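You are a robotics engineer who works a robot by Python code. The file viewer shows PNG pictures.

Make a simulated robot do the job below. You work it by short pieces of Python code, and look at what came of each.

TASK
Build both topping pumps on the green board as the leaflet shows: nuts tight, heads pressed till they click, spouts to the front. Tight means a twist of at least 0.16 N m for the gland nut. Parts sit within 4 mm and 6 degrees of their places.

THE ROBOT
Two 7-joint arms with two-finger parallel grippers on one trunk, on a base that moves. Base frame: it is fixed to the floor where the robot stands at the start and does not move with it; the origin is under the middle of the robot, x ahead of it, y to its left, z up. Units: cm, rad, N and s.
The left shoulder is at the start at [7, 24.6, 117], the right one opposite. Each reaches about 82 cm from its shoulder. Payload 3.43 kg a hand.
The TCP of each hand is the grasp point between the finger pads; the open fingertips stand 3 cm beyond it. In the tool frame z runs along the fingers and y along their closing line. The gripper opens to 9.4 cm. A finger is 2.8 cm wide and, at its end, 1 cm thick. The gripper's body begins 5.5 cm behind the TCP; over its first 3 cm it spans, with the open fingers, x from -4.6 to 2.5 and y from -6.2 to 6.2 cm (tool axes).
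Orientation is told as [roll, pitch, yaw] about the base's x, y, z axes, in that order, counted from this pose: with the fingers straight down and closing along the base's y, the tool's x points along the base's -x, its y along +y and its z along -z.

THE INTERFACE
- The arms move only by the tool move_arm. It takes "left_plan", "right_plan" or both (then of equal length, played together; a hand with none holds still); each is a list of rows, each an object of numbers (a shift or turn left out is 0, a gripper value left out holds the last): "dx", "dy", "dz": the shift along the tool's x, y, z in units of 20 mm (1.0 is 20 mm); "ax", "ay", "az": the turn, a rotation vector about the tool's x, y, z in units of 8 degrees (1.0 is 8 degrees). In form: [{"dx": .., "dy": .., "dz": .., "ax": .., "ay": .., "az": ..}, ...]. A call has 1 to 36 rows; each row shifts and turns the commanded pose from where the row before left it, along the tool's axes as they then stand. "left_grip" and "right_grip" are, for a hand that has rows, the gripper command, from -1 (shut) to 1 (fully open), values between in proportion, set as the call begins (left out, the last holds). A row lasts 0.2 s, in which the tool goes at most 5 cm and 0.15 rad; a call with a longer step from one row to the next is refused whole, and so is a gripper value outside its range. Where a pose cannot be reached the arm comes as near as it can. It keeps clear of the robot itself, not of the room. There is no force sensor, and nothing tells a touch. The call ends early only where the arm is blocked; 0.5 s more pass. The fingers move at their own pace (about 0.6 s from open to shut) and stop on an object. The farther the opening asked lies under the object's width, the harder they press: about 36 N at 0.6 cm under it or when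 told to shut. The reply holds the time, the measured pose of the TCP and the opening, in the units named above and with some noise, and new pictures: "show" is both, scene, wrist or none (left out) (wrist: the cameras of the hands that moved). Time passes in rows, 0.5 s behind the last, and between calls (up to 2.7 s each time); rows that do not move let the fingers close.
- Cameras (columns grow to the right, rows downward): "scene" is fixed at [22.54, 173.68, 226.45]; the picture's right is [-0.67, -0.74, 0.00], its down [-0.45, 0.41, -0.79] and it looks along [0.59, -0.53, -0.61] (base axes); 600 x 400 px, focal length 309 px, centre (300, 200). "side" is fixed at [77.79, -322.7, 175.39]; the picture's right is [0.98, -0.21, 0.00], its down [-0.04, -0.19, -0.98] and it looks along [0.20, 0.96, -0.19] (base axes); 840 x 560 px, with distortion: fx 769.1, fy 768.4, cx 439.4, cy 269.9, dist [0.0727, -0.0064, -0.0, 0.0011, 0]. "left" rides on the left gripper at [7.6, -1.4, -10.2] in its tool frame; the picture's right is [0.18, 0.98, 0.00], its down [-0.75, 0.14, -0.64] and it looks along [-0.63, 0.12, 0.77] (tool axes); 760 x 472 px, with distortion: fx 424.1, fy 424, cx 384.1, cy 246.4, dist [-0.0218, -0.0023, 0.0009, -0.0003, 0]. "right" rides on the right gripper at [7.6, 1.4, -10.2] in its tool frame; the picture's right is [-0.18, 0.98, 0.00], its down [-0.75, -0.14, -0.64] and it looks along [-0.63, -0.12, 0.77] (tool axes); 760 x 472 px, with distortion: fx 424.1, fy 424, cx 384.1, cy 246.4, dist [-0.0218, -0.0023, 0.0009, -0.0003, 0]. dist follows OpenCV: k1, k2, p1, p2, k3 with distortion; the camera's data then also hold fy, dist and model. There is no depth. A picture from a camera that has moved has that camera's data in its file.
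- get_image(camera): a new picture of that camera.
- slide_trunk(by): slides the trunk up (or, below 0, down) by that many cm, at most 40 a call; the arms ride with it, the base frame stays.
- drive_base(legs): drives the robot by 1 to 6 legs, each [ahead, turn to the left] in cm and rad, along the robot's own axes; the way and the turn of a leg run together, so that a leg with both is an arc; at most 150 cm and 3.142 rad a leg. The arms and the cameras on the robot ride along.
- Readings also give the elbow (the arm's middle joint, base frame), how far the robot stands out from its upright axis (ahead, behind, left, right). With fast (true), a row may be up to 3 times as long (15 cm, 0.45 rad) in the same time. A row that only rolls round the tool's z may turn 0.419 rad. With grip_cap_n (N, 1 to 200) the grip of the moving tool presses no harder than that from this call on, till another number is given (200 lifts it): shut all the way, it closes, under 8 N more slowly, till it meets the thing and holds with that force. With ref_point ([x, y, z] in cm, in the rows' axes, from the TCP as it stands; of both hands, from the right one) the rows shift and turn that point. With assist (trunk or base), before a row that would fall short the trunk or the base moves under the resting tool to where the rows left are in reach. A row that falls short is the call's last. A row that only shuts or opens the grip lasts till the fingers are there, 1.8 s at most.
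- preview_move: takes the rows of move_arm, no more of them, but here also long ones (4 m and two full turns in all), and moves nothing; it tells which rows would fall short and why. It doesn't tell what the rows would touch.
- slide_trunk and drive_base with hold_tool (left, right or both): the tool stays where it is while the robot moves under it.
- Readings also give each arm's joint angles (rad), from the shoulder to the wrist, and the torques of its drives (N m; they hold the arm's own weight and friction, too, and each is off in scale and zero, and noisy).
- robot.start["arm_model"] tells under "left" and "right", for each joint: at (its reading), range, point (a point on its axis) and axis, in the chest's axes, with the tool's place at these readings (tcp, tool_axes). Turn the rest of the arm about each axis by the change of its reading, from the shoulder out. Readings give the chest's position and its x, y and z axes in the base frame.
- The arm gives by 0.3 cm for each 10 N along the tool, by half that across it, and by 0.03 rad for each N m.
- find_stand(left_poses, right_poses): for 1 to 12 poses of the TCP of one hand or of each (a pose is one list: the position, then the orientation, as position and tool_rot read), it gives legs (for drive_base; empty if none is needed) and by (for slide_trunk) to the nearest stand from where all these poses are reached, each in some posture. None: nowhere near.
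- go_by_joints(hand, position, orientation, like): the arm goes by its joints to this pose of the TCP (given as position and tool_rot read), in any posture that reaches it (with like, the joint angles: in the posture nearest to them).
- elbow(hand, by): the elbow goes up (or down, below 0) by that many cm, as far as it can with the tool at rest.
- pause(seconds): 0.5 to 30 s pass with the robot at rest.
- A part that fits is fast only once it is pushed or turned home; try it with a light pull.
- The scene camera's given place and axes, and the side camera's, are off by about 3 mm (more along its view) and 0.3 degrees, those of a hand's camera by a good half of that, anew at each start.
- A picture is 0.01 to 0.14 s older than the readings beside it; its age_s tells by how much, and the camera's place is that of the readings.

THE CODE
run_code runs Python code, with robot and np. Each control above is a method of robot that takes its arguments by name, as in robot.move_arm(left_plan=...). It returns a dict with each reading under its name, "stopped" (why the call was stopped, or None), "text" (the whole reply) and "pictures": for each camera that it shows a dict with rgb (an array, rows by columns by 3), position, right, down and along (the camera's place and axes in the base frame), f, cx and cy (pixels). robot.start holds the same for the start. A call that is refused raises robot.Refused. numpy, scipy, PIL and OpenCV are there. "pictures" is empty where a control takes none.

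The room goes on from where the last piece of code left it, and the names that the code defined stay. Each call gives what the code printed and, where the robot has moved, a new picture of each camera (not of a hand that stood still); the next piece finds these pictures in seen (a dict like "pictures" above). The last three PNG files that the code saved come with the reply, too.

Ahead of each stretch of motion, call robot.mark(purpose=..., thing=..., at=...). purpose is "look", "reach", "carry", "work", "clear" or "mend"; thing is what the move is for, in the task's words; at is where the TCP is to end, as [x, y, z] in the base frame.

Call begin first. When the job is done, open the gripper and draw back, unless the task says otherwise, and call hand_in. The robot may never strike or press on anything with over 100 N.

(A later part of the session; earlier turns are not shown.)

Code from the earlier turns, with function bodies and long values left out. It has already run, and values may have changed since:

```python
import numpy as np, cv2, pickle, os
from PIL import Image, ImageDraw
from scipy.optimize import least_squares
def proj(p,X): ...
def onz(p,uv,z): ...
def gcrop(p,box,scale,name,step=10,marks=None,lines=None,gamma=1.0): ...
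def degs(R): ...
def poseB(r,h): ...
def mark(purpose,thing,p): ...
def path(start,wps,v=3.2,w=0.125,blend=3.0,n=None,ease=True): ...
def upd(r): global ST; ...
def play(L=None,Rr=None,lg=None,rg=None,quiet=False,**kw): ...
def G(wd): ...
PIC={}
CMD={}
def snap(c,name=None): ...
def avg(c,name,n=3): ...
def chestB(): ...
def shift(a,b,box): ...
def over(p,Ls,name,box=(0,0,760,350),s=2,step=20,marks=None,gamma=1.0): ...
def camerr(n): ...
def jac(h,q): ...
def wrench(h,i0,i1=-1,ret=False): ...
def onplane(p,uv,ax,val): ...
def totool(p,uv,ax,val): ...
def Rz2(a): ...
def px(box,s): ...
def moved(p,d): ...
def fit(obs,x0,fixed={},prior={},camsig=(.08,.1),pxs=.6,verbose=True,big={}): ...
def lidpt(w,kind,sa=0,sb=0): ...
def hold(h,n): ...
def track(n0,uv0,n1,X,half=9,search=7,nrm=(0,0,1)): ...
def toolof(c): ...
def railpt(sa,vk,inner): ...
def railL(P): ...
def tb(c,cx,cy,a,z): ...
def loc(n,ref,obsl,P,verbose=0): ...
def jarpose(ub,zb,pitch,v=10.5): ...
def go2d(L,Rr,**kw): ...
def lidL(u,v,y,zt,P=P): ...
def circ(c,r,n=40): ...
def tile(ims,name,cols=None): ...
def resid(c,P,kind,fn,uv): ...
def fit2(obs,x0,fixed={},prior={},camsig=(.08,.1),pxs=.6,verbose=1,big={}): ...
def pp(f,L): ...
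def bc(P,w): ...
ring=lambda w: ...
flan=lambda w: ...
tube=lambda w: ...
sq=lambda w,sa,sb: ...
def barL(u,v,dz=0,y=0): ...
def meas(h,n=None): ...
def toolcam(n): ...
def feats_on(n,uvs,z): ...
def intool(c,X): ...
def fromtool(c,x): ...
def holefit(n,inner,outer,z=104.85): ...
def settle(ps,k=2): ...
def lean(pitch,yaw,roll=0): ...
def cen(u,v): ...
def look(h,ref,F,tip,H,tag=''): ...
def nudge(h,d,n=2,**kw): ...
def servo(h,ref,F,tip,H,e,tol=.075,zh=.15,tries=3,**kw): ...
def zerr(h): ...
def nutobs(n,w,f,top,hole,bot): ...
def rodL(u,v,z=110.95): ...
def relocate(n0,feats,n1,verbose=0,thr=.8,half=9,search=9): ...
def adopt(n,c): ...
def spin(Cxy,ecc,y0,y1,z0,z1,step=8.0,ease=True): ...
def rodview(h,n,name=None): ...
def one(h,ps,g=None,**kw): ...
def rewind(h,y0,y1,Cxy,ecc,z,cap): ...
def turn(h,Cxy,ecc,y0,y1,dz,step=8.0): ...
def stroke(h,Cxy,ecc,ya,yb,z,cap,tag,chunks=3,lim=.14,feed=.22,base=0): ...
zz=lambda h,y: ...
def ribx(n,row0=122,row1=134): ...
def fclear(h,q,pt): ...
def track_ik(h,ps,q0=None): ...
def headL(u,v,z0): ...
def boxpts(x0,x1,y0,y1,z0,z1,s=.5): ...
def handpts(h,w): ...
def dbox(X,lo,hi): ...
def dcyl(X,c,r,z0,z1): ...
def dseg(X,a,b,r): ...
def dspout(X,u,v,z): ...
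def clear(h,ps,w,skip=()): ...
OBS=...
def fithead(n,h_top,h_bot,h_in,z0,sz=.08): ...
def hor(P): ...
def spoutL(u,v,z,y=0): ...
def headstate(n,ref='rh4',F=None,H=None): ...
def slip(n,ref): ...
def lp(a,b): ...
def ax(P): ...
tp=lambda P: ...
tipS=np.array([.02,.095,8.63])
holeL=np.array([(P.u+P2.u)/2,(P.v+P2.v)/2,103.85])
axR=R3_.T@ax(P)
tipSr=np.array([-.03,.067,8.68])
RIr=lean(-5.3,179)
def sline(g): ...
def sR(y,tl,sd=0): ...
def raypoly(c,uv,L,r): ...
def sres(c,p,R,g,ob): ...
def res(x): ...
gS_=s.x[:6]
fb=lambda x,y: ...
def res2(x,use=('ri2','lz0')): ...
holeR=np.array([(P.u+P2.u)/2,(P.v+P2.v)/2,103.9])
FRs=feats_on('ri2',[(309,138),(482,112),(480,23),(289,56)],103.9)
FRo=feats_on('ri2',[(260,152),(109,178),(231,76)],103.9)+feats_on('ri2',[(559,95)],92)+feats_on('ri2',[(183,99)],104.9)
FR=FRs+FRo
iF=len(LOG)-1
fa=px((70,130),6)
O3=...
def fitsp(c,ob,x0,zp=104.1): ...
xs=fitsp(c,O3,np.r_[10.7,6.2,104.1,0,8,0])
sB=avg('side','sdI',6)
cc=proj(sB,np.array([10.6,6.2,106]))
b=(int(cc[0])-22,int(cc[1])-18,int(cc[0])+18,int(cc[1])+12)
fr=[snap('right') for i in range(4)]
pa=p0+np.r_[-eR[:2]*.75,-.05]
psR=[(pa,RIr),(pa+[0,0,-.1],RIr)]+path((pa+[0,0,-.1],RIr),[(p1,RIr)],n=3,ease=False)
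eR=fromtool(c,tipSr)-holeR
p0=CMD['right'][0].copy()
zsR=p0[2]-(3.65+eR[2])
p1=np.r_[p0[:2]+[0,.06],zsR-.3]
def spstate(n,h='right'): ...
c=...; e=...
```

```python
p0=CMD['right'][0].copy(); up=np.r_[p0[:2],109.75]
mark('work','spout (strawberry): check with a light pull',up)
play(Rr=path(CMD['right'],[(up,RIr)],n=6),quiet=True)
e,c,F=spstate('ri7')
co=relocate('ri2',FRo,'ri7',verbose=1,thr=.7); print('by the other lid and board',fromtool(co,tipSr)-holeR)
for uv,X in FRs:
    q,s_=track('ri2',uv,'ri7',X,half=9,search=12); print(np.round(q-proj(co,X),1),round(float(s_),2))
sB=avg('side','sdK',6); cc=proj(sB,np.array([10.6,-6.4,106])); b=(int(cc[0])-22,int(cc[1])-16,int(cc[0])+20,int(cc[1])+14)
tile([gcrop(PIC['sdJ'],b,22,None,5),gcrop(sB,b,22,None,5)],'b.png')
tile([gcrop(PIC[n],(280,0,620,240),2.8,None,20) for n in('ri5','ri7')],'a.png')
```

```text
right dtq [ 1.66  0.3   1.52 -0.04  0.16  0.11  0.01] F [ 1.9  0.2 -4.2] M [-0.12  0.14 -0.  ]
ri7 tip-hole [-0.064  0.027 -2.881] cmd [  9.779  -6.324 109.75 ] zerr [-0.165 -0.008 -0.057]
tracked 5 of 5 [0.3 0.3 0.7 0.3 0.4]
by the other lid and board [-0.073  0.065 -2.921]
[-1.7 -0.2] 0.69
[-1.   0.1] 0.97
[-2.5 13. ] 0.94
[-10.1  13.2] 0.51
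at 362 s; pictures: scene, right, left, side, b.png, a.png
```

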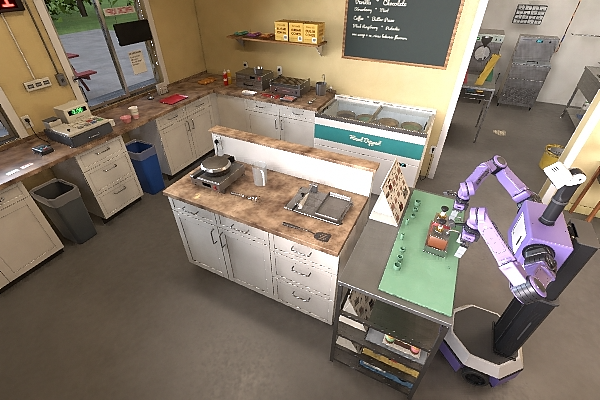

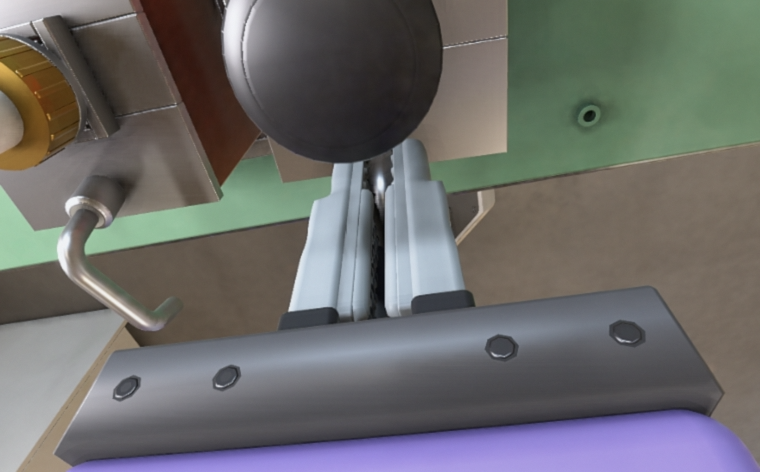

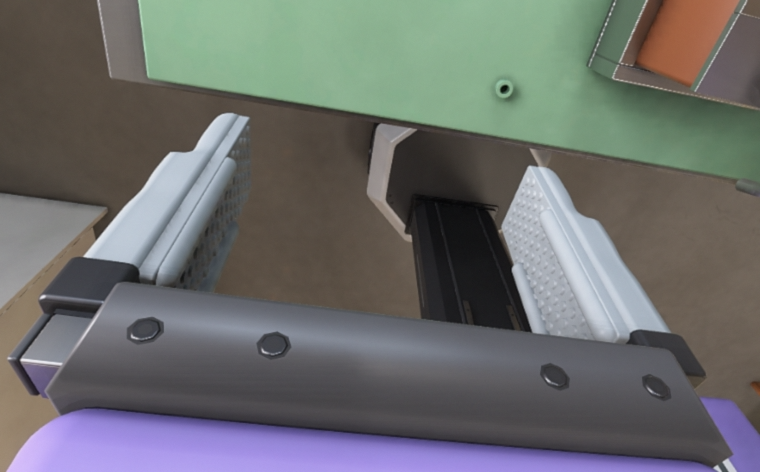

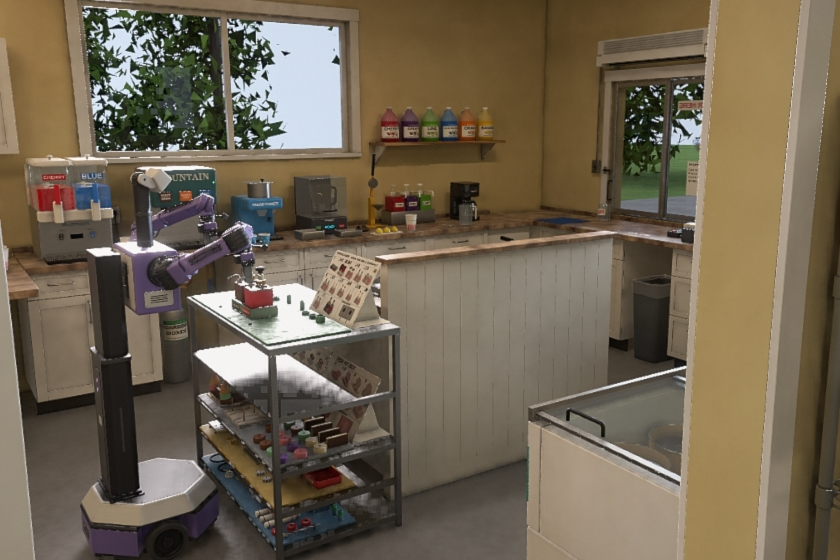

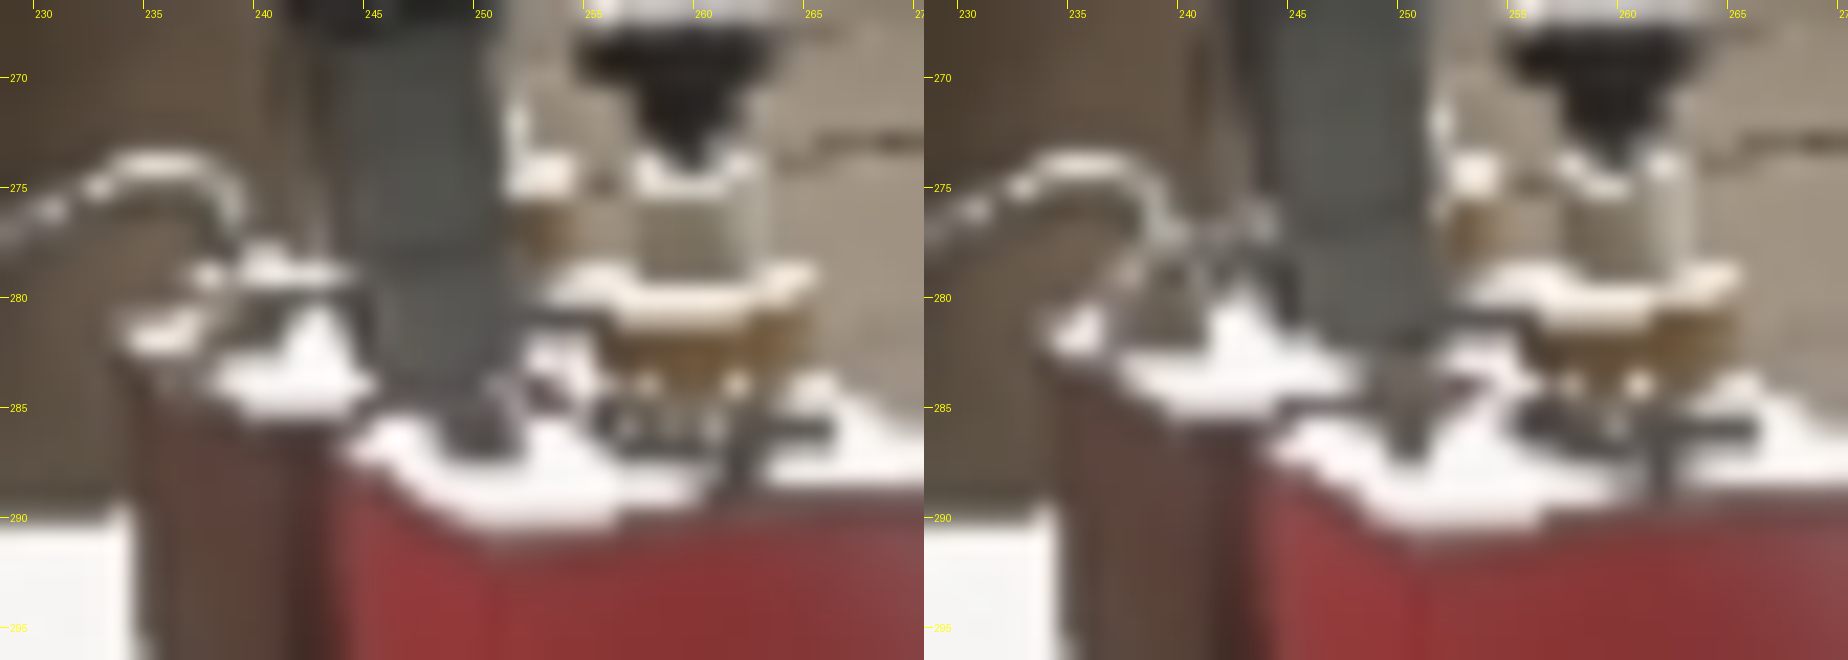

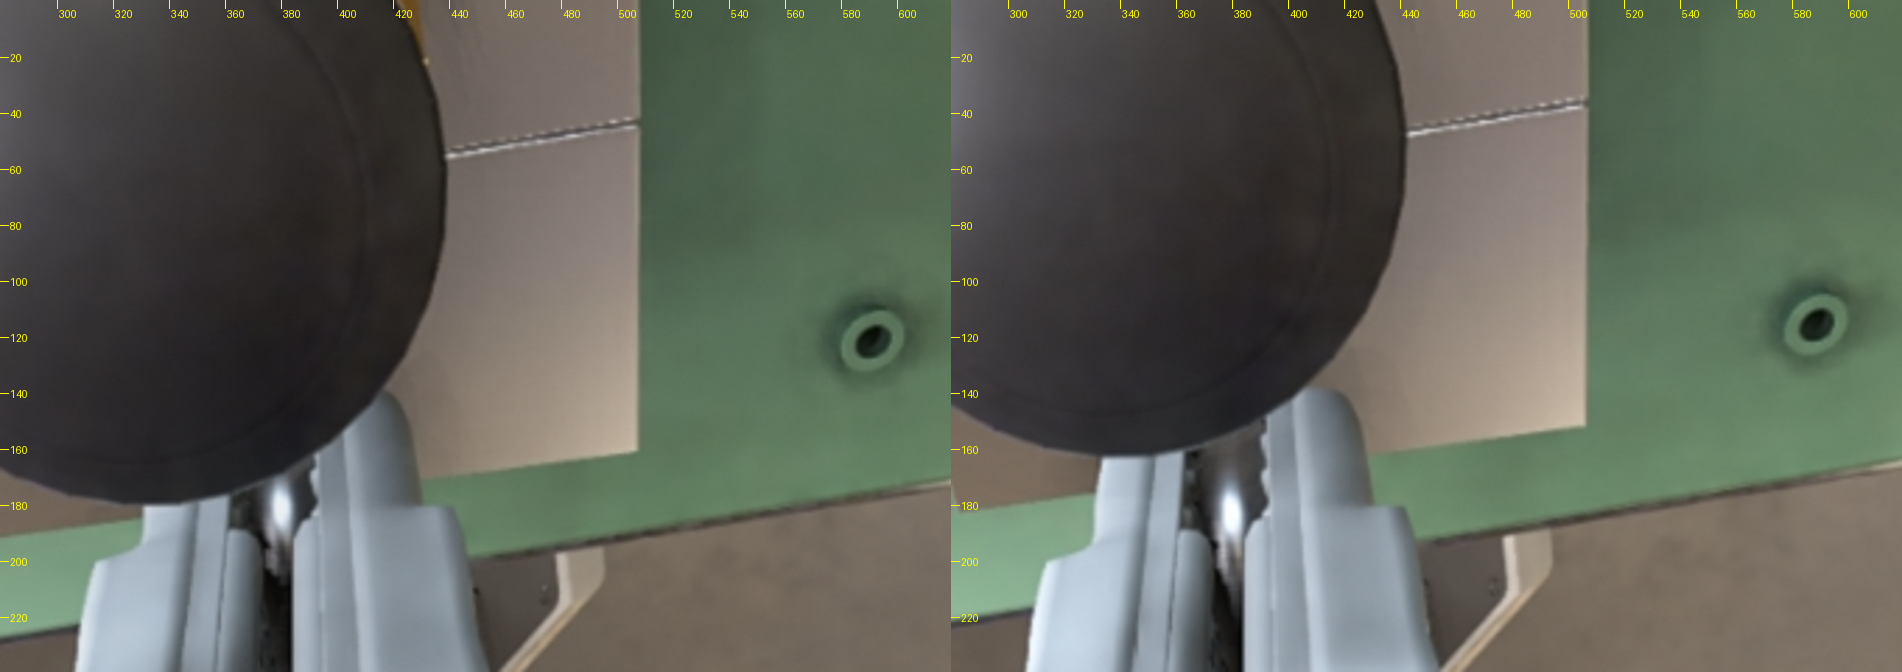

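```python
slv=tipSr+3.72*axR
pS=CMD['right'][0]+RIr@slv
RJ=lean(-6.3,179)
pa=pS+[.16,-.01,-.25]-RJ@slv; pb=pS+[.2,-.01,-.80]-RJ@slv
psR=path(CMD['right'],[(pa,RJ)],n=2,ease=False)+path((pa,RJ),[(pb,RJ)],n=3,ease=False)
mark('work','spout (strawberry): seat upright against the back of its hole',pb)
play(Rr=psR,quiet=True)
e,c,F=spstate('ri8'); print('sleeve-hole',fromtool(c,slv)-holeR,degs(poseB(ST,'right')[1]))
co=relocate('ri2',FRo,'ri8',verbose=1,thr=.7)
for uv,X in FRs[:2]:
    q,s_=track('ri2',uv,'ri8',X,half=9,search=6); print('lid corner moved',np.round(onz(co,q,103.9)-X,2),round(float(s_),2))
avg('side','sdL',6)
```

```text
right dtq [ 1.09  0.23  0.74 -0.52 -0.6   0.03  0.05] F [-1.  -0.6 -1.2] M [-0.06  0.46  0.04]
ri8 tip-hole [ 0.064  0.022 -3.547] cmd [  9.894  -6.334 108.936] zerr [-0.199  0.07   0.014]
sleeve-hole [0.011 0.044 0.172] [ -0.115   6.073 178.781]
tracked 5 of 5 [0.3 0.2 1.  0.4 0.4]
lid corner moved [0.05 0.03 0.  ] 0.67
lid corner moved [ 0.06 -0.01  0.  ] 0.97
at 364 s; pictures: scene, right, side
```

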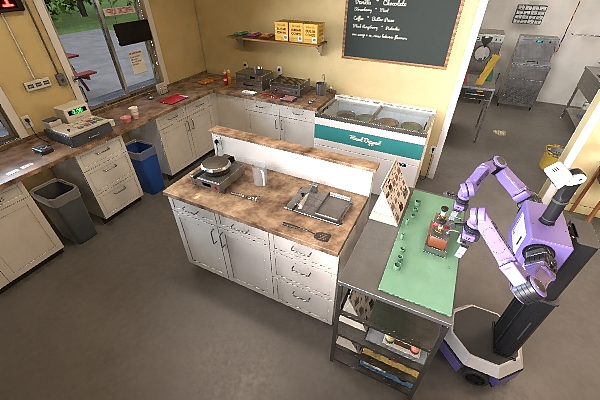

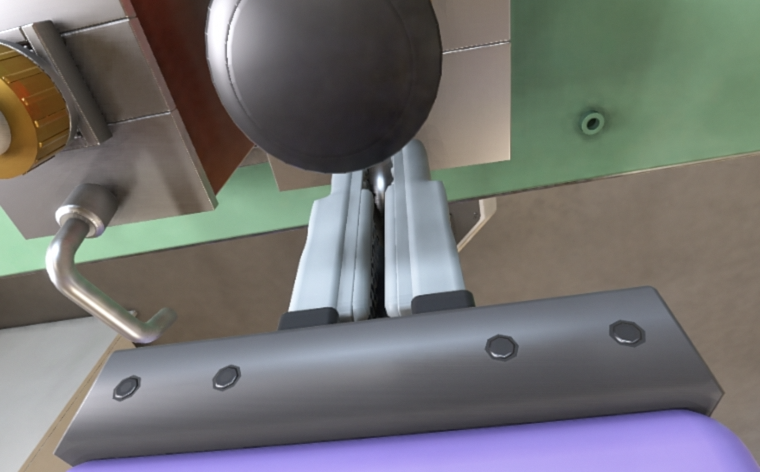

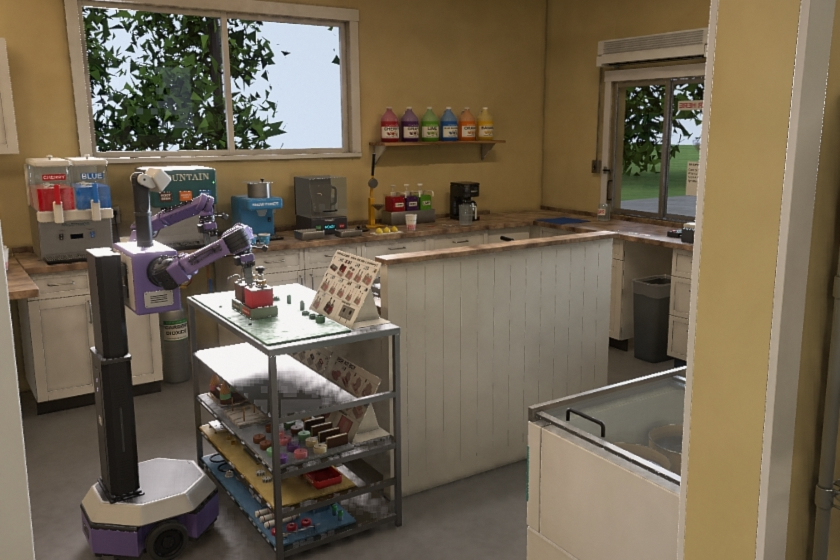

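```python
nudge('right',[.13,0,-.03],n=2)
e,c,F=spstate('ri9'); print('sleeve-hole',fromtool(c,slv)-holeR,degs(poseB(ST,'right')[1]))
for nm,bx in(('lid corner',(492,140,530,180)),('seam',(470,25,530,65)),('ring',(570,100,620,150)),('other lid',(190,185,235,225)),('head',(400,20,450,110)),('tube',(366,174,392,205))):
    print(nm,shift(PIC['ri8'],PIC['ri9'],bx))
```

```text
right dtq [ 1.8   0.41  0.99 -0.82 -0.89  0.2   0.07] F [-1.9 -0.8 -1.3] M [-0.26  0.69  0.04]
ri9 tip-hole [ 0.123 -0.011 -3.643] cmd [ 10.024  -6.334 108.906] zerr [-0.34   0.013 -0.022]
sleeve-hole [0.083 0.016 0.076] [ -0.172   5.844 178.896]
lid corner [1.102 0.794]
seam [0.809 0.217]
ring [-0.289  0.448]
other lid [-0.672  2.263]
head [1.236 1.28 ]
tube [0.03  0.083]
at 365 s; pictures: scene, side
```

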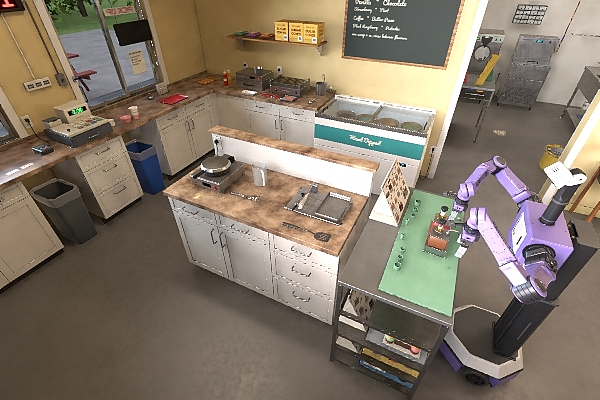

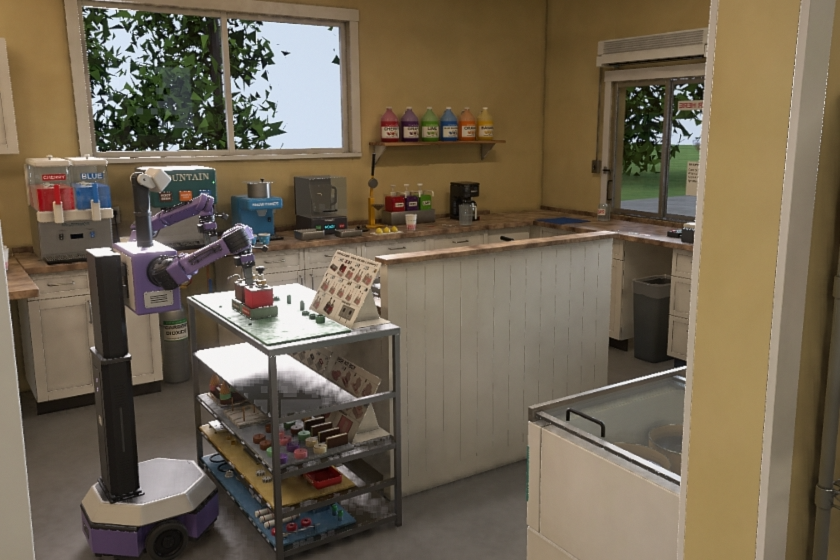

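```python
mark('clear','spout (strawberry): ease off and let go',CMD['right'][0])
nudge('right',[-.13,0,0],n=2); wrench('right',iF); print(zerr('right'))
avg('right','ri10'); avg('side','sdM',6)
one('right',[CMD['right']],G(3.4)); print(ST['right_gripper_width'],zerr('right'))
avg('right','ri11'); sB=avg('side','sdN',6)
cc=proj(sB,np.array([10.6,-6.4,106])); b=(int(cc[0])-24,int(cc[1])-16,int(cc[0])+16,int(cc[1])+14)
tile([gcrop(PIC['sdM'],b,22,None,5),gcrop(sB,b,22,None,5)],'b.png')
c=relocate('ri2',FR,'ri11',verbose=1,thr=.7); c10=relocate('ri2',FR,'ri10',verbose=1,thr=.7)
s0=fromtool(c10,slv); print(s0)
over(c,[s0+sline(gS_)@sR(-1,tl).T for tl in(0,6,12)],'a.png',box=(320,140,450,330),s=5,step=10)
```

```text
right dtq [ 1.63  0.08  0.93 -0.48 -0.57  0.25  0.05] F [-0.9 -1.1 -1.3] M [-0.2   0.53  0.03]
[-0.236  0.02  -0.034]
3.42 [-0.138 -0.131 -0.167]
tracked 6 of 9 [0.8 0.5 0.2 0.8 0.5 0.4]
tracked 7 of 9 [1.4 1.4 0.6 0.1 1.3 0.7 0.2]
[ 10.544  -6.457 103.957]
at 368 s; pictures: scene, right, side, b.png, a.png
```

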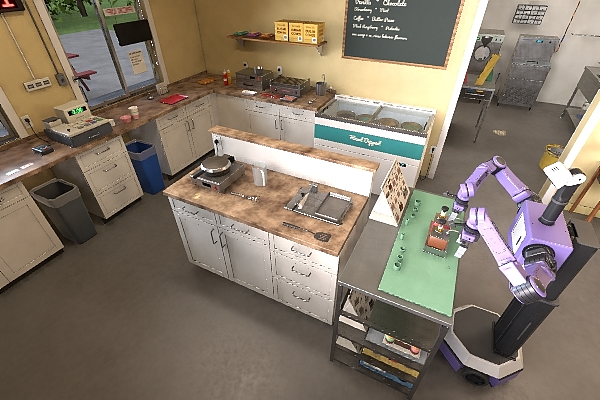

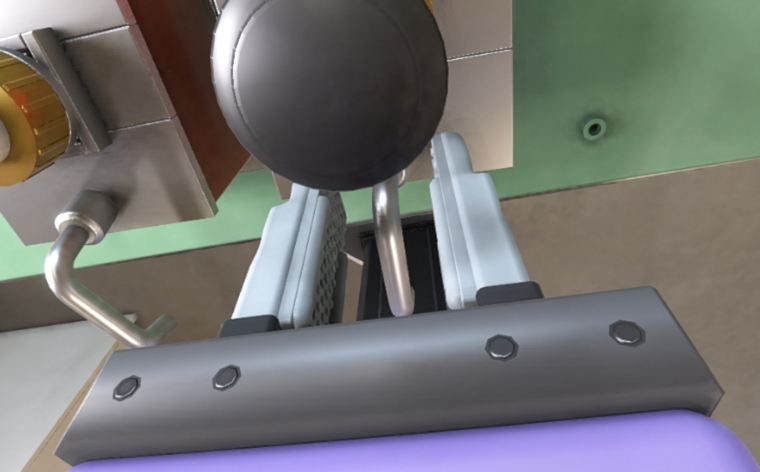

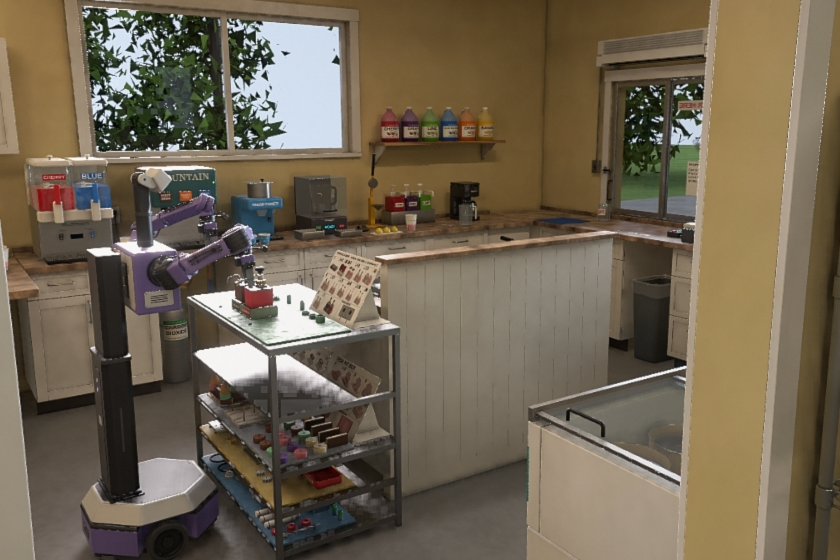

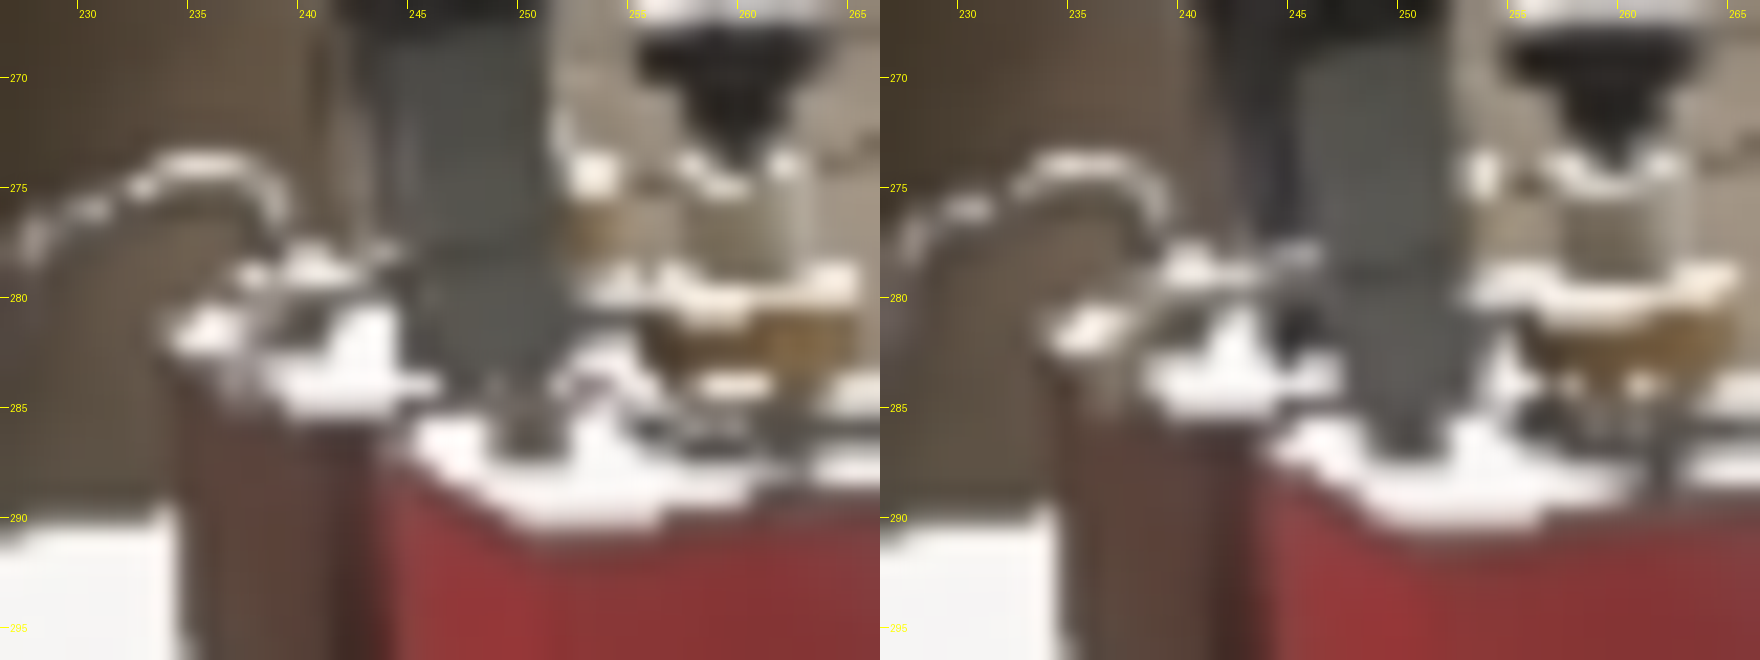

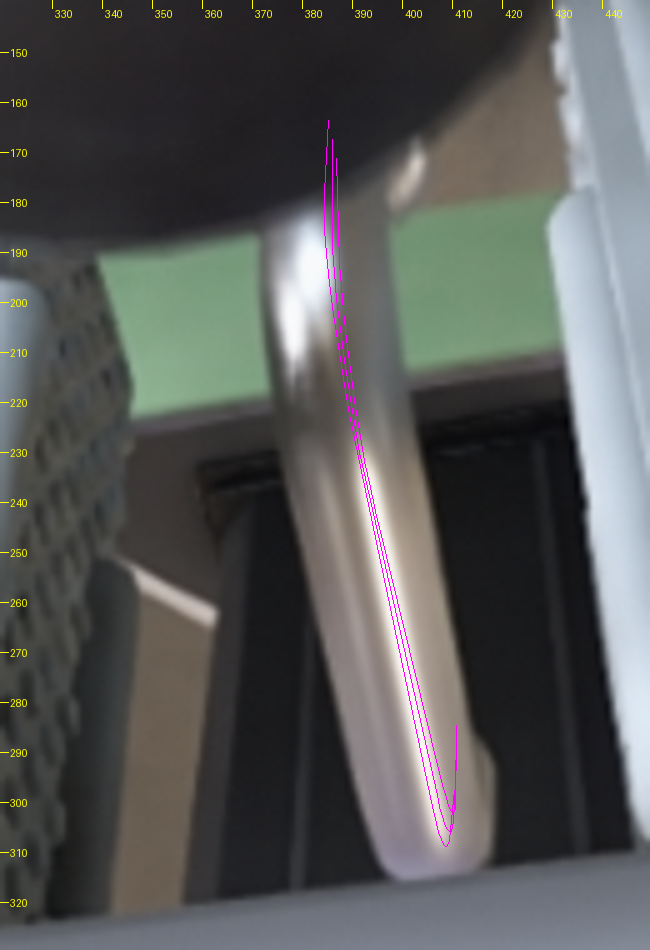

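```python
import inspect
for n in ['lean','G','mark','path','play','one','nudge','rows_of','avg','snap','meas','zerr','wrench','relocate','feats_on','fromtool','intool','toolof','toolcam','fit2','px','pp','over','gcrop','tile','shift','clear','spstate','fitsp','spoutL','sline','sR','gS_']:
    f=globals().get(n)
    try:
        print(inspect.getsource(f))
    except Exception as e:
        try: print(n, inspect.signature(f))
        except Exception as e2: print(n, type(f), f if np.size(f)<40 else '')
print(CMD)
print(list(PIC.keys())[-40:])
```

```text
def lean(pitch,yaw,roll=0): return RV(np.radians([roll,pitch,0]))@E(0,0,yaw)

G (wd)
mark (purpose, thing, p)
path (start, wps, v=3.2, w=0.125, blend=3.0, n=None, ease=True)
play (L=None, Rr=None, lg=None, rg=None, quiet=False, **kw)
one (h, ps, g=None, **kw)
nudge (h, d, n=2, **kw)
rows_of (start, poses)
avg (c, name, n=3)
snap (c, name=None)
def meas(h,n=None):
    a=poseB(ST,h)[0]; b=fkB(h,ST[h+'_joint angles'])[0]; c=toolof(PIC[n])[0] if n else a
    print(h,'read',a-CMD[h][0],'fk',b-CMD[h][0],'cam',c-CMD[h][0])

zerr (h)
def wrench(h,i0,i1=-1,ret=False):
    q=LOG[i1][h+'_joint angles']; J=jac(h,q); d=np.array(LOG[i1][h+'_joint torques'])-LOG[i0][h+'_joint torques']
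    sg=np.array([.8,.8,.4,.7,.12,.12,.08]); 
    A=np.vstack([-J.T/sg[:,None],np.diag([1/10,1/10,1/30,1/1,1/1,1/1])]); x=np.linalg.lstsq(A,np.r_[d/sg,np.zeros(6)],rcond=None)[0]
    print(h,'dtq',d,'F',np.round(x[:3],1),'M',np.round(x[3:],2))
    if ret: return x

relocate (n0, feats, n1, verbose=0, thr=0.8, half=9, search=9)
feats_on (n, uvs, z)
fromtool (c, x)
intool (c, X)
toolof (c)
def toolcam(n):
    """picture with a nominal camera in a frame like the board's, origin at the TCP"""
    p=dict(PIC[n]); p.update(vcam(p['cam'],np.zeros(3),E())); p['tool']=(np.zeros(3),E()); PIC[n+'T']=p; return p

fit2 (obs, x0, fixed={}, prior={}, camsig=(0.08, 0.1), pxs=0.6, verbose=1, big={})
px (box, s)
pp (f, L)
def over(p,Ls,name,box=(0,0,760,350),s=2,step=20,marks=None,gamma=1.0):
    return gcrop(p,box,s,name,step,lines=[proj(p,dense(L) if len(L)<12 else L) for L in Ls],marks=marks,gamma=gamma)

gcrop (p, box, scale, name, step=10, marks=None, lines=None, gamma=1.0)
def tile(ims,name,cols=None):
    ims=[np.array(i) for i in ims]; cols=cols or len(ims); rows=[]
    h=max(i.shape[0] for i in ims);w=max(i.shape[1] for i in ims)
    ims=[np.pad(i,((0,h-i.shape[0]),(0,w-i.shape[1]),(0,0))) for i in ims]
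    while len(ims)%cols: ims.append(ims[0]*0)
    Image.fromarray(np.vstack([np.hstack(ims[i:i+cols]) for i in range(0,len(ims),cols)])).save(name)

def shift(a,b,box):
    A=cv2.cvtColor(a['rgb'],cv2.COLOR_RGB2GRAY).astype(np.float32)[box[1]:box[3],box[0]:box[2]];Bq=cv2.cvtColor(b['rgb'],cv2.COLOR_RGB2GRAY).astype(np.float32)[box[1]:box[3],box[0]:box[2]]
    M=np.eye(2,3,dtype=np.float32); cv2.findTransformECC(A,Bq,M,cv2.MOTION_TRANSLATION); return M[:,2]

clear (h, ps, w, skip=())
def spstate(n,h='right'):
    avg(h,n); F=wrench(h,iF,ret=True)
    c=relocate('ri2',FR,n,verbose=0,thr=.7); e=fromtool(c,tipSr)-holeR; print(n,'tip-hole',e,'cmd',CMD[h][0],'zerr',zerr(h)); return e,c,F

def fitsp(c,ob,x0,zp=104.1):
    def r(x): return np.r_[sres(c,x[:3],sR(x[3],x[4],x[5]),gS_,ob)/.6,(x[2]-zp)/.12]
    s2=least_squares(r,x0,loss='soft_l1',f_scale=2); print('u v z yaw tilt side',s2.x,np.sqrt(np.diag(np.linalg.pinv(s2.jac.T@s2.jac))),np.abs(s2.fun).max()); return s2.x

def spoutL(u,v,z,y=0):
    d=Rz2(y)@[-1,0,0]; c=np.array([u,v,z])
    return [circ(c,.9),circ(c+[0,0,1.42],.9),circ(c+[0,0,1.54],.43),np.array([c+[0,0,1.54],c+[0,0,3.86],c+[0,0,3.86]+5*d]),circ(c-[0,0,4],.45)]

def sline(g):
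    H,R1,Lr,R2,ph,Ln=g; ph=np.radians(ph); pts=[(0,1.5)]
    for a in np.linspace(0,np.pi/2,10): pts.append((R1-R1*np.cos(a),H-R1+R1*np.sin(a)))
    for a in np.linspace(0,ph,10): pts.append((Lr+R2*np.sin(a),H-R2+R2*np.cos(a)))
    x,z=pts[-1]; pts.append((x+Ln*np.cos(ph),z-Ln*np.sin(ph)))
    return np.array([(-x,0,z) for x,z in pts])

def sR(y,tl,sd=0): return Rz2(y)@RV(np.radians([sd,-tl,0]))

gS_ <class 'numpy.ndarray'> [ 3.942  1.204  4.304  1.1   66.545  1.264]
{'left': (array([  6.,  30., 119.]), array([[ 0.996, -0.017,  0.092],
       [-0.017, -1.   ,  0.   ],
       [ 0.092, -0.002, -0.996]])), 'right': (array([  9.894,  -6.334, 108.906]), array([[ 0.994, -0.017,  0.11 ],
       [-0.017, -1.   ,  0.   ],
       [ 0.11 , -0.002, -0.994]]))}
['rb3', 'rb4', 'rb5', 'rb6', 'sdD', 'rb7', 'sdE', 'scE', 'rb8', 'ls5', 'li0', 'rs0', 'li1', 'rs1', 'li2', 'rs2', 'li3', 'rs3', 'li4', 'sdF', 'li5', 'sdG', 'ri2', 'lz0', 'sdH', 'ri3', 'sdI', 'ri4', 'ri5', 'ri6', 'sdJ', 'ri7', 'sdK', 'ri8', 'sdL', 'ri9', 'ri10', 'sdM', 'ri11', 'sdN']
at 368 s; pictures: none, as the robot has not moved
```

```python
import dis
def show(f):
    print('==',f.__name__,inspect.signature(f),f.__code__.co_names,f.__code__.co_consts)
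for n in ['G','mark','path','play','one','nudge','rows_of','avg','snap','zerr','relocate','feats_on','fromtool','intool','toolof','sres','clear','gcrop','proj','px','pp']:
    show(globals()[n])
print(OBS if len(str(OBS))<3000 else len(OBS))
print(holeL,holeR,tipS,tipSr)
Image.fromarray(PIC['ri11']['rgb']).save('a.png')
Image.fromarray(PIC['sdN']['rgb']).save('b.png')
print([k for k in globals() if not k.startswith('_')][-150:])
```

```text
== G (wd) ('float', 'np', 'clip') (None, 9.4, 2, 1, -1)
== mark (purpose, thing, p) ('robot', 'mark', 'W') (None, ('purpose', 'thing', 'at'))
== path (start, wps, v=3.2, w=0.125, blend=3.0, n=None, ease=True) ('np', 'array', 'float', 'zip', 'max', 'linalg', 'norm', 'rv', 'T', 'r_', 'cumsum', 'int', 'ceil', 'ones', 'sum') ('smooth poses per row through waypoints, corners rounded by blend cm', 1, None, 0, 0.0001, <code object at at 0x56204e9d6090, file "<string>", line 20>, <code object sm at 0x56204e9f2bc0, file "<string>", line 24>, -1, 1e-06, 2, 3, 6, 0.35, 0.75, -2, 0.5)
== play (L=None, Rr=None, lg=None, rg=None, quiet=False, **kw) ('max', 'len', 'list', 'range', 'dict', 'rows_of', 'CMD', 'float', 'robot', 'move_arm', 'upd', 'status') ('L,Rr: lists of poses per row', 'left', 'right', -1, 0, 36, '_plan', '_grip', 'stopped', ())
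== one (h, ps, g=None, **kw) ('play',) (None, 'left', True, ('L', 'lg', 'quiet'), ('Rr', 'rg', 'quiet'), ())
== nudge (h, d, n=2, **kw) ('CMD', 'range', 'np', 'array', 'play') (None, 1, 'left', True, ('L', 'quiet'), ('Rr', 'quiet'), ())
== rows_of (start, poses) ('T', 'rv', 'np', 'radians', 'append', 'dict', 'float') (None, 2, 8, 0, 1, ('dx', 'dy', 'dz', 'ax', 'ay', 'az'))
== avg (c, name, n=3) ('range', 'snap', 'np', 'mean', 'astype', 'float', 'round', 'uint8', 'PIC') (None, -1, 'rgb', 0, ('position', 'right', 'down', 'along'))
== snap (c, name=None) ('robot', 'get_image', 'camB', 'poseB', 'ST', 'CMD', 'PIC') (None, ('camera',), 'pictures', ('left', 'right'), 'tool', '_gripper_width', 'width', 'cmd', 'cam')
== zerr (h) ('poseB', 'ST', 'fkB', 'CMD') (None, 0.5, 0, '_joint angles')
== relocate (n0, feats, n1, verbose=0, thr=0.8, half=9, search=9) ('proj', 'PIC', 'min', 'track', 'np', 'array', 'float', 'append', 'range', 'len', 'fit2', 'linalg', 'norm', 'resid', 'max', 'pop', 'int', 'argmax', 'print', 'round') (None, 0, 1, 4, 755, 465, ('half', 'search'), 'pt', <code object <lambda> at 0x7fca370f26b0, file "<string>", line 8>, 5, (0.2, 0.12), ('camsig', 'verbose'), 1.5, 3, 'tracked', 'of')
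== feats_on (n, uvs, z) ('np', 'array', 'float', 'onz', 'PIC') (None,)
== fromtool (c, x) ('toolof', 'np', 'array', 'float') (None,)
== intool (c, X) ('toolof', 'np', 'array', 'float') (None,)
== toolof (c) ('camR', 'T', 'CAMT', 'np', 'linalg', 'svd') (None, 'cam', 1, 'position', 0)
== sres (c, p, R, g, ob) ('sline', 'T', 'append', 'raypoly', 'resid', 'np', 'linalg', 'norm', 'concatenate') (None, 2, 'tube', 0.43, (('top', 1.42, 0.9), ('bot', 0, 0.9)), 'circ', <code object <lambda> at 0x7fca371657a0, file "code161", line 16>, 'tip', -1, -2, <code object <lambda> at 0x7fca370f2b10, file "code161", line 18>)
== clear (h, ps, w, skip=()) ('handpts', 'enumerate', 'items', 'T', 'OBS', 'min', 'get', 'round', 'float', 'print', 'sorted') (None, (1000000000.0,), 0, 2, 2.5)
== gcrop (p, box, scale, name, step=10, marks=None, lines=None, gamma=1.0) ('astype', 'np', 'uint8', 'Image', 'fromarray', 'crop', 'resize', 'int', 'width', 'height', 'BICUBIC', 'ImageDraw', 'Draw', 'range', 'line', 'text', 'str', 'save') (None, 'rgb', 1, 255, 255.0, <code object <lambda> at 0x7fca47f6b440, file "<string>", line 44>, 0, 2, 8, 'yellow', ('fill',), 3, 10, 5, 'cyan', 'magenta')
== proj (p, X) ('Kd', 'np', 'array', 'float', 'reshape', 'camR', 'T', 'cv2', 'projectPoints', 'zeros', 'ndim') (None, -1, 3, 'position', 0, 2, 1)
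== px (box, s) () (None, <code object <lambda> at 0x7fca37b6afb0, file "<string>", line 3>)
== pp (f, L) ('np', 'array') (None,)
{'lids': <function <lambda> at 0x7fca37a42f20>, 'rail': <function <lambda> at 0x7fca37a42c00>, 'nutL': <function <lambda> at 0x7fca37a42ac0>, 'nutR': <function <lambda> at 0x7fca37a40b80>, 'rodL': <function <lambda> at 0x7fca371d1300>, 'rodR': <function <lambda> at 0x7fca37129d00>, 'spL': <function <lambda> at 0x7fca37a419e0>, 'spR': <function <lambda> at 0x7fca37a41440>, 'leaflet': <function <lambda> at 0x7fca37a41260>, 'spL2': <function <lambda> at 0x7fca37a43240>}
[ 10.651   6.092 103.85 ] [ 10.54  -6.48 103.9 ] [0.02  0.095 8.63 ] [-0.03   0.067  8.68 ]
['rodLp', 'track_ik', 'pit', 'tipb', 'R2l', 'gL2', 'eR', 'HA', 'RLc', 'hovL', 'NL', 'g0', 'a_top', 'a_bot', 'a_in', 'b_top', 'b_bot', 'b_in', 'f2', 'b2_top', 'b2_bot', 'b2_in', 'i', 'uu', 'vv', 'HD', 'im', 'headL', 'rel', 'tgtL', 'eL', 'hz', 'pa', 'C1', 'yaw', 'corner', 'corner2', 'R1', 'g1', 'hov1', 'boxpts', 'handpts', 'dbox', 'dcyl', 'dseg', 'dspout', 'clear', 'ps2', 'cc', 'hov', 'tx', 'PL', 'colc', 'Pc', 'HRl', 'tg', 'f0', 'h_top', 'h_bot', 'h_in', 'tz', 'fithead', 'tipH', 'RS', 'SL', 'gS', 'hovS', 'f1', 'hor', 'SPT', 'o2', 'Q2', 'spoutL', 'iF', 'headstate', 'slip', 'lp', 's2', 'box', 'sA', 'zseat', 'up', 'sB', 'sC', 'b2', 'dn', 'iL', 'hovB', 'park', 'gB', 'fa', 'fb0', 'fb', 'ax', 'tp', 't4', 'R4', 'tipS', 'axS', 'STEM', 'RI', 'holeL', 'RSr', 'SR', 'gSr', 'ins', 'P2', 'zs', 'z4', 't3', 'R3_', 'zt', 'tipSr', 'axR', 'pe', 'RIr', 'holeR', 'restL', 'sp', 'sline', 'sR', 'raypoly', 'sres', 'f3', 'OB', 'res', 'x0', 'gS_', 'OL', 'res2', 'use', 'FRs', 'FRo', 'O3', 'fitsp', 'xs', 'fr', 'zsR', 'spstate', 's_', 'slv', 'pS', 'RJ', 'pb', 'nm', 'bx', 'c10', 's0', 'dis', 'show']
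at 368 s; pictures: a.png, b.png
```

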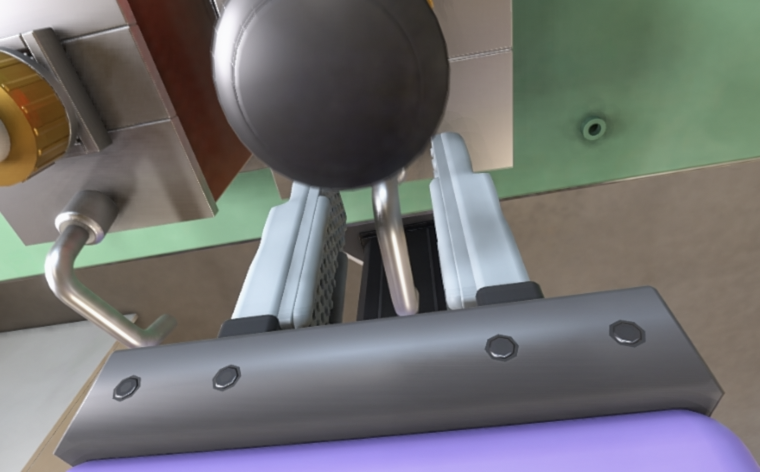

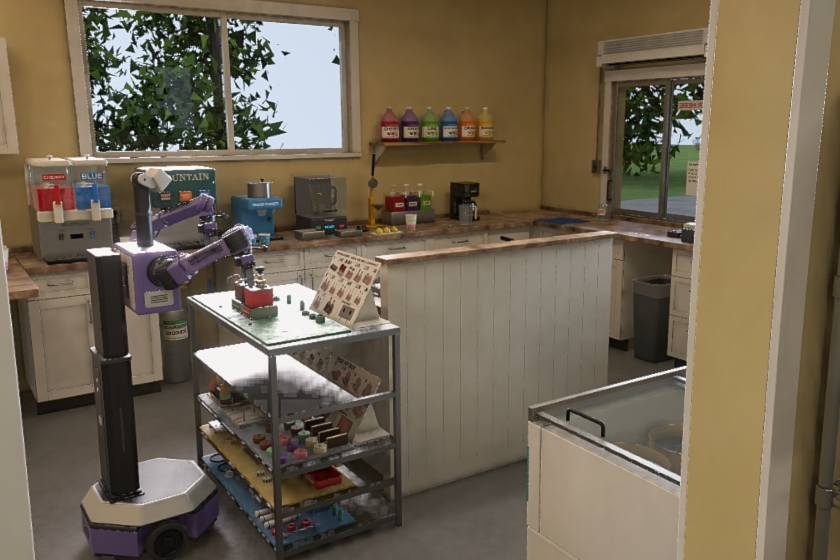

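```python
p0,R0=CMD['right']
tgt=p0+np.array([-1.0,0,9.0])
mark('clear','strawberry spout',tgt)
ps=path(CMD['right'],[(p0+[-0.1,0,4.0],R0),(tgt,R0)],v=1.6,blend=1.5)
print(len(ps)); one('right',ps)
avg('right','ri12'); avg('side','sdO',4)
Image.fromarray(PIC['ri12']['rgb']).resize((1520,944),Image.BICUBIC).save('a.png')
print(ST['stopped'] if 'stopped' in ST else None, zerr('right'))
```

```text
8
None [-0.179 -0.098 -0.132]
at 371 s; pictures: scene, right, side, a.png
```

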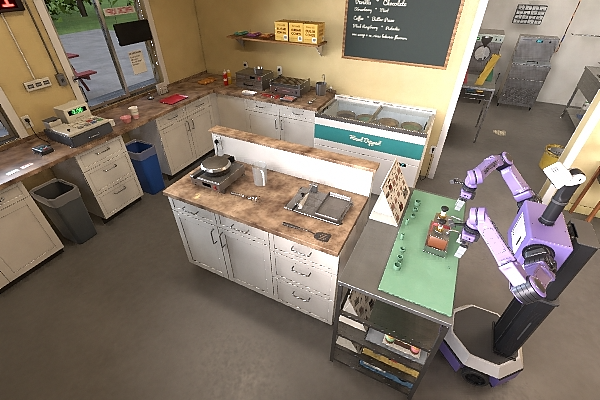

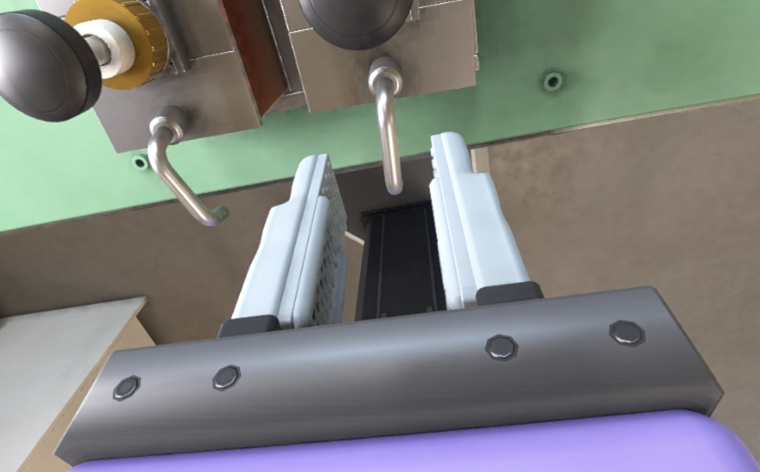

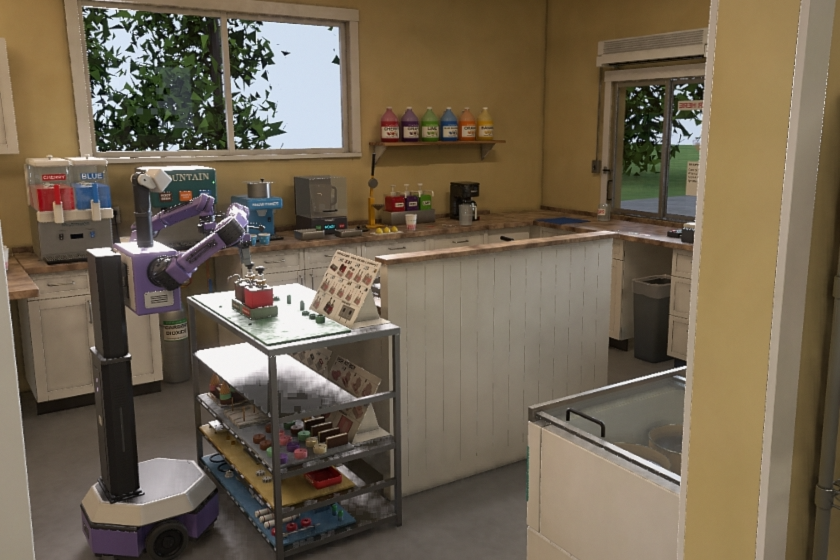

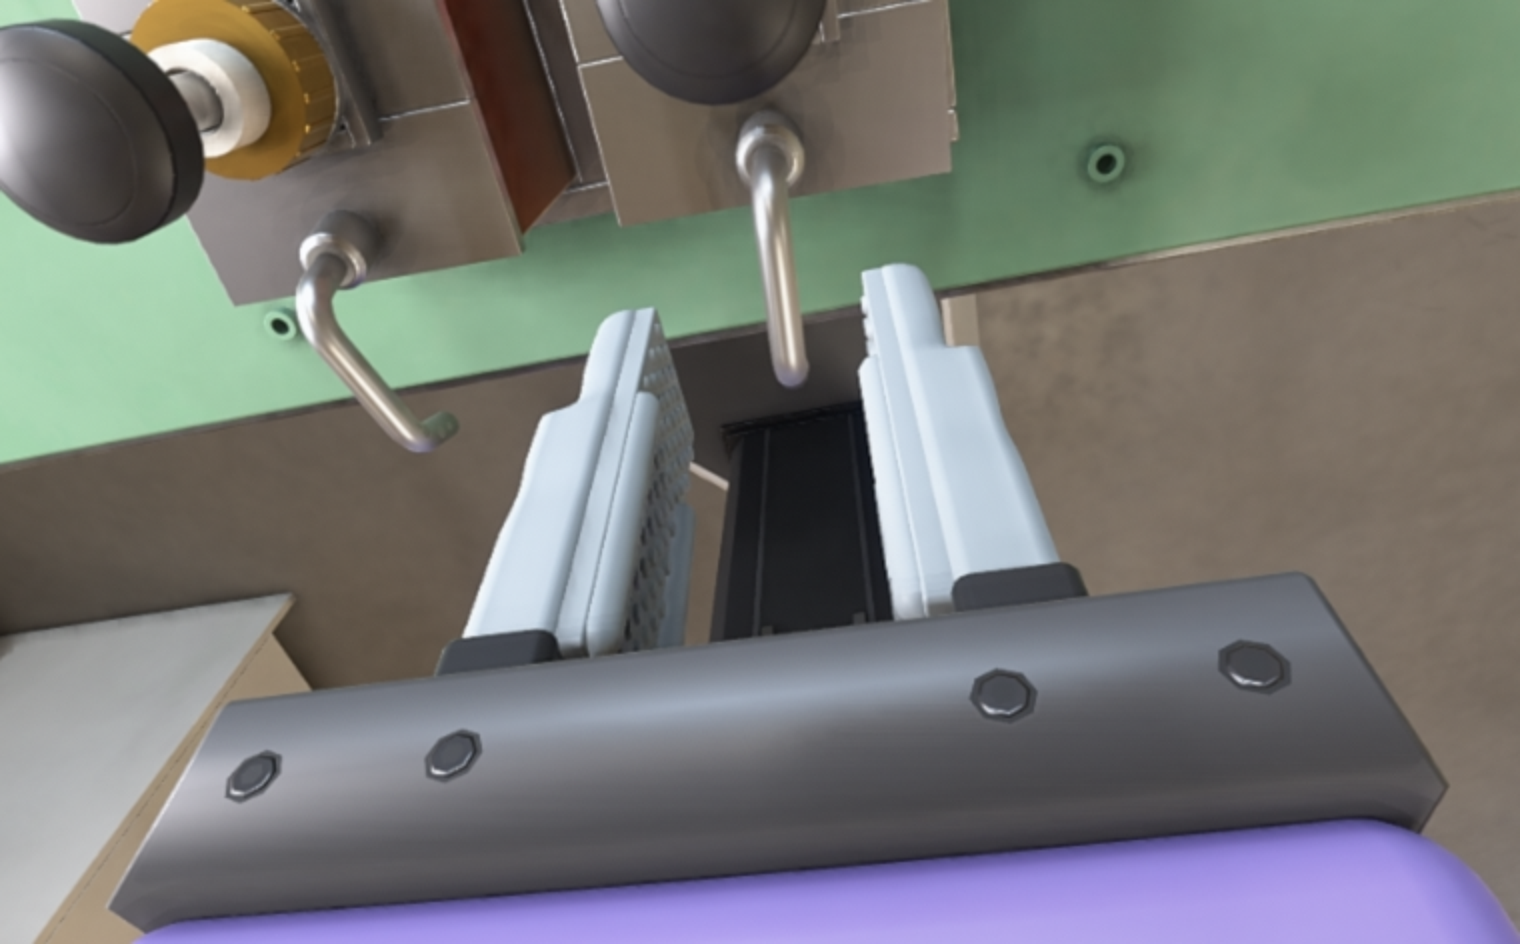

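```python
c=relocate('ri2',FR,'ri12',verbose=1,thr=.7)
print(toolof(c)[0]-CMD['right'][0])
print({k:(v if np.size(v)<12 else np.shape(v)) for k,v in O3.items()})
def spl(x):
    R=sR(*x[3:6]); p=np.array(x[:3])
    return [ (sline(gS_)@R.T+p), circ([0,0,0],.9)@R.T+p, circ([0,0,1.42],.9)@R.T+p]
Lr_=spl([10.54,-6.48,103.95,0,0,0]); Ll_=spl([10.54,6.28,104.05,6,11,0])
gcrop(c,(345,40,425,210),8,'a.png',10)
gcrop(c,(135,90,245,240),8,'b.png',10)
over(c,Lr_+Ll_,'c.png',box=(120,40,440,240),s=5)
```

```text
tracked 6 of 9 [1.2 0.1 0.3 0.5 0.5 0.1]
[-0.005 -0.139 -0.225]
{'tube': (12, 2), 'top': (8, 2), 'bot': array([[132.833, 143.667],
       [142.833, 144.833],
       [152.833, 150.833],
       [157.5  , 158.667]]), 'tip': array([[197.   , 253.833],
       [202.833, 256.167],
       [205.833, 262.833]])}
at 371 s; pictures: a.png, b.png, c.png
```

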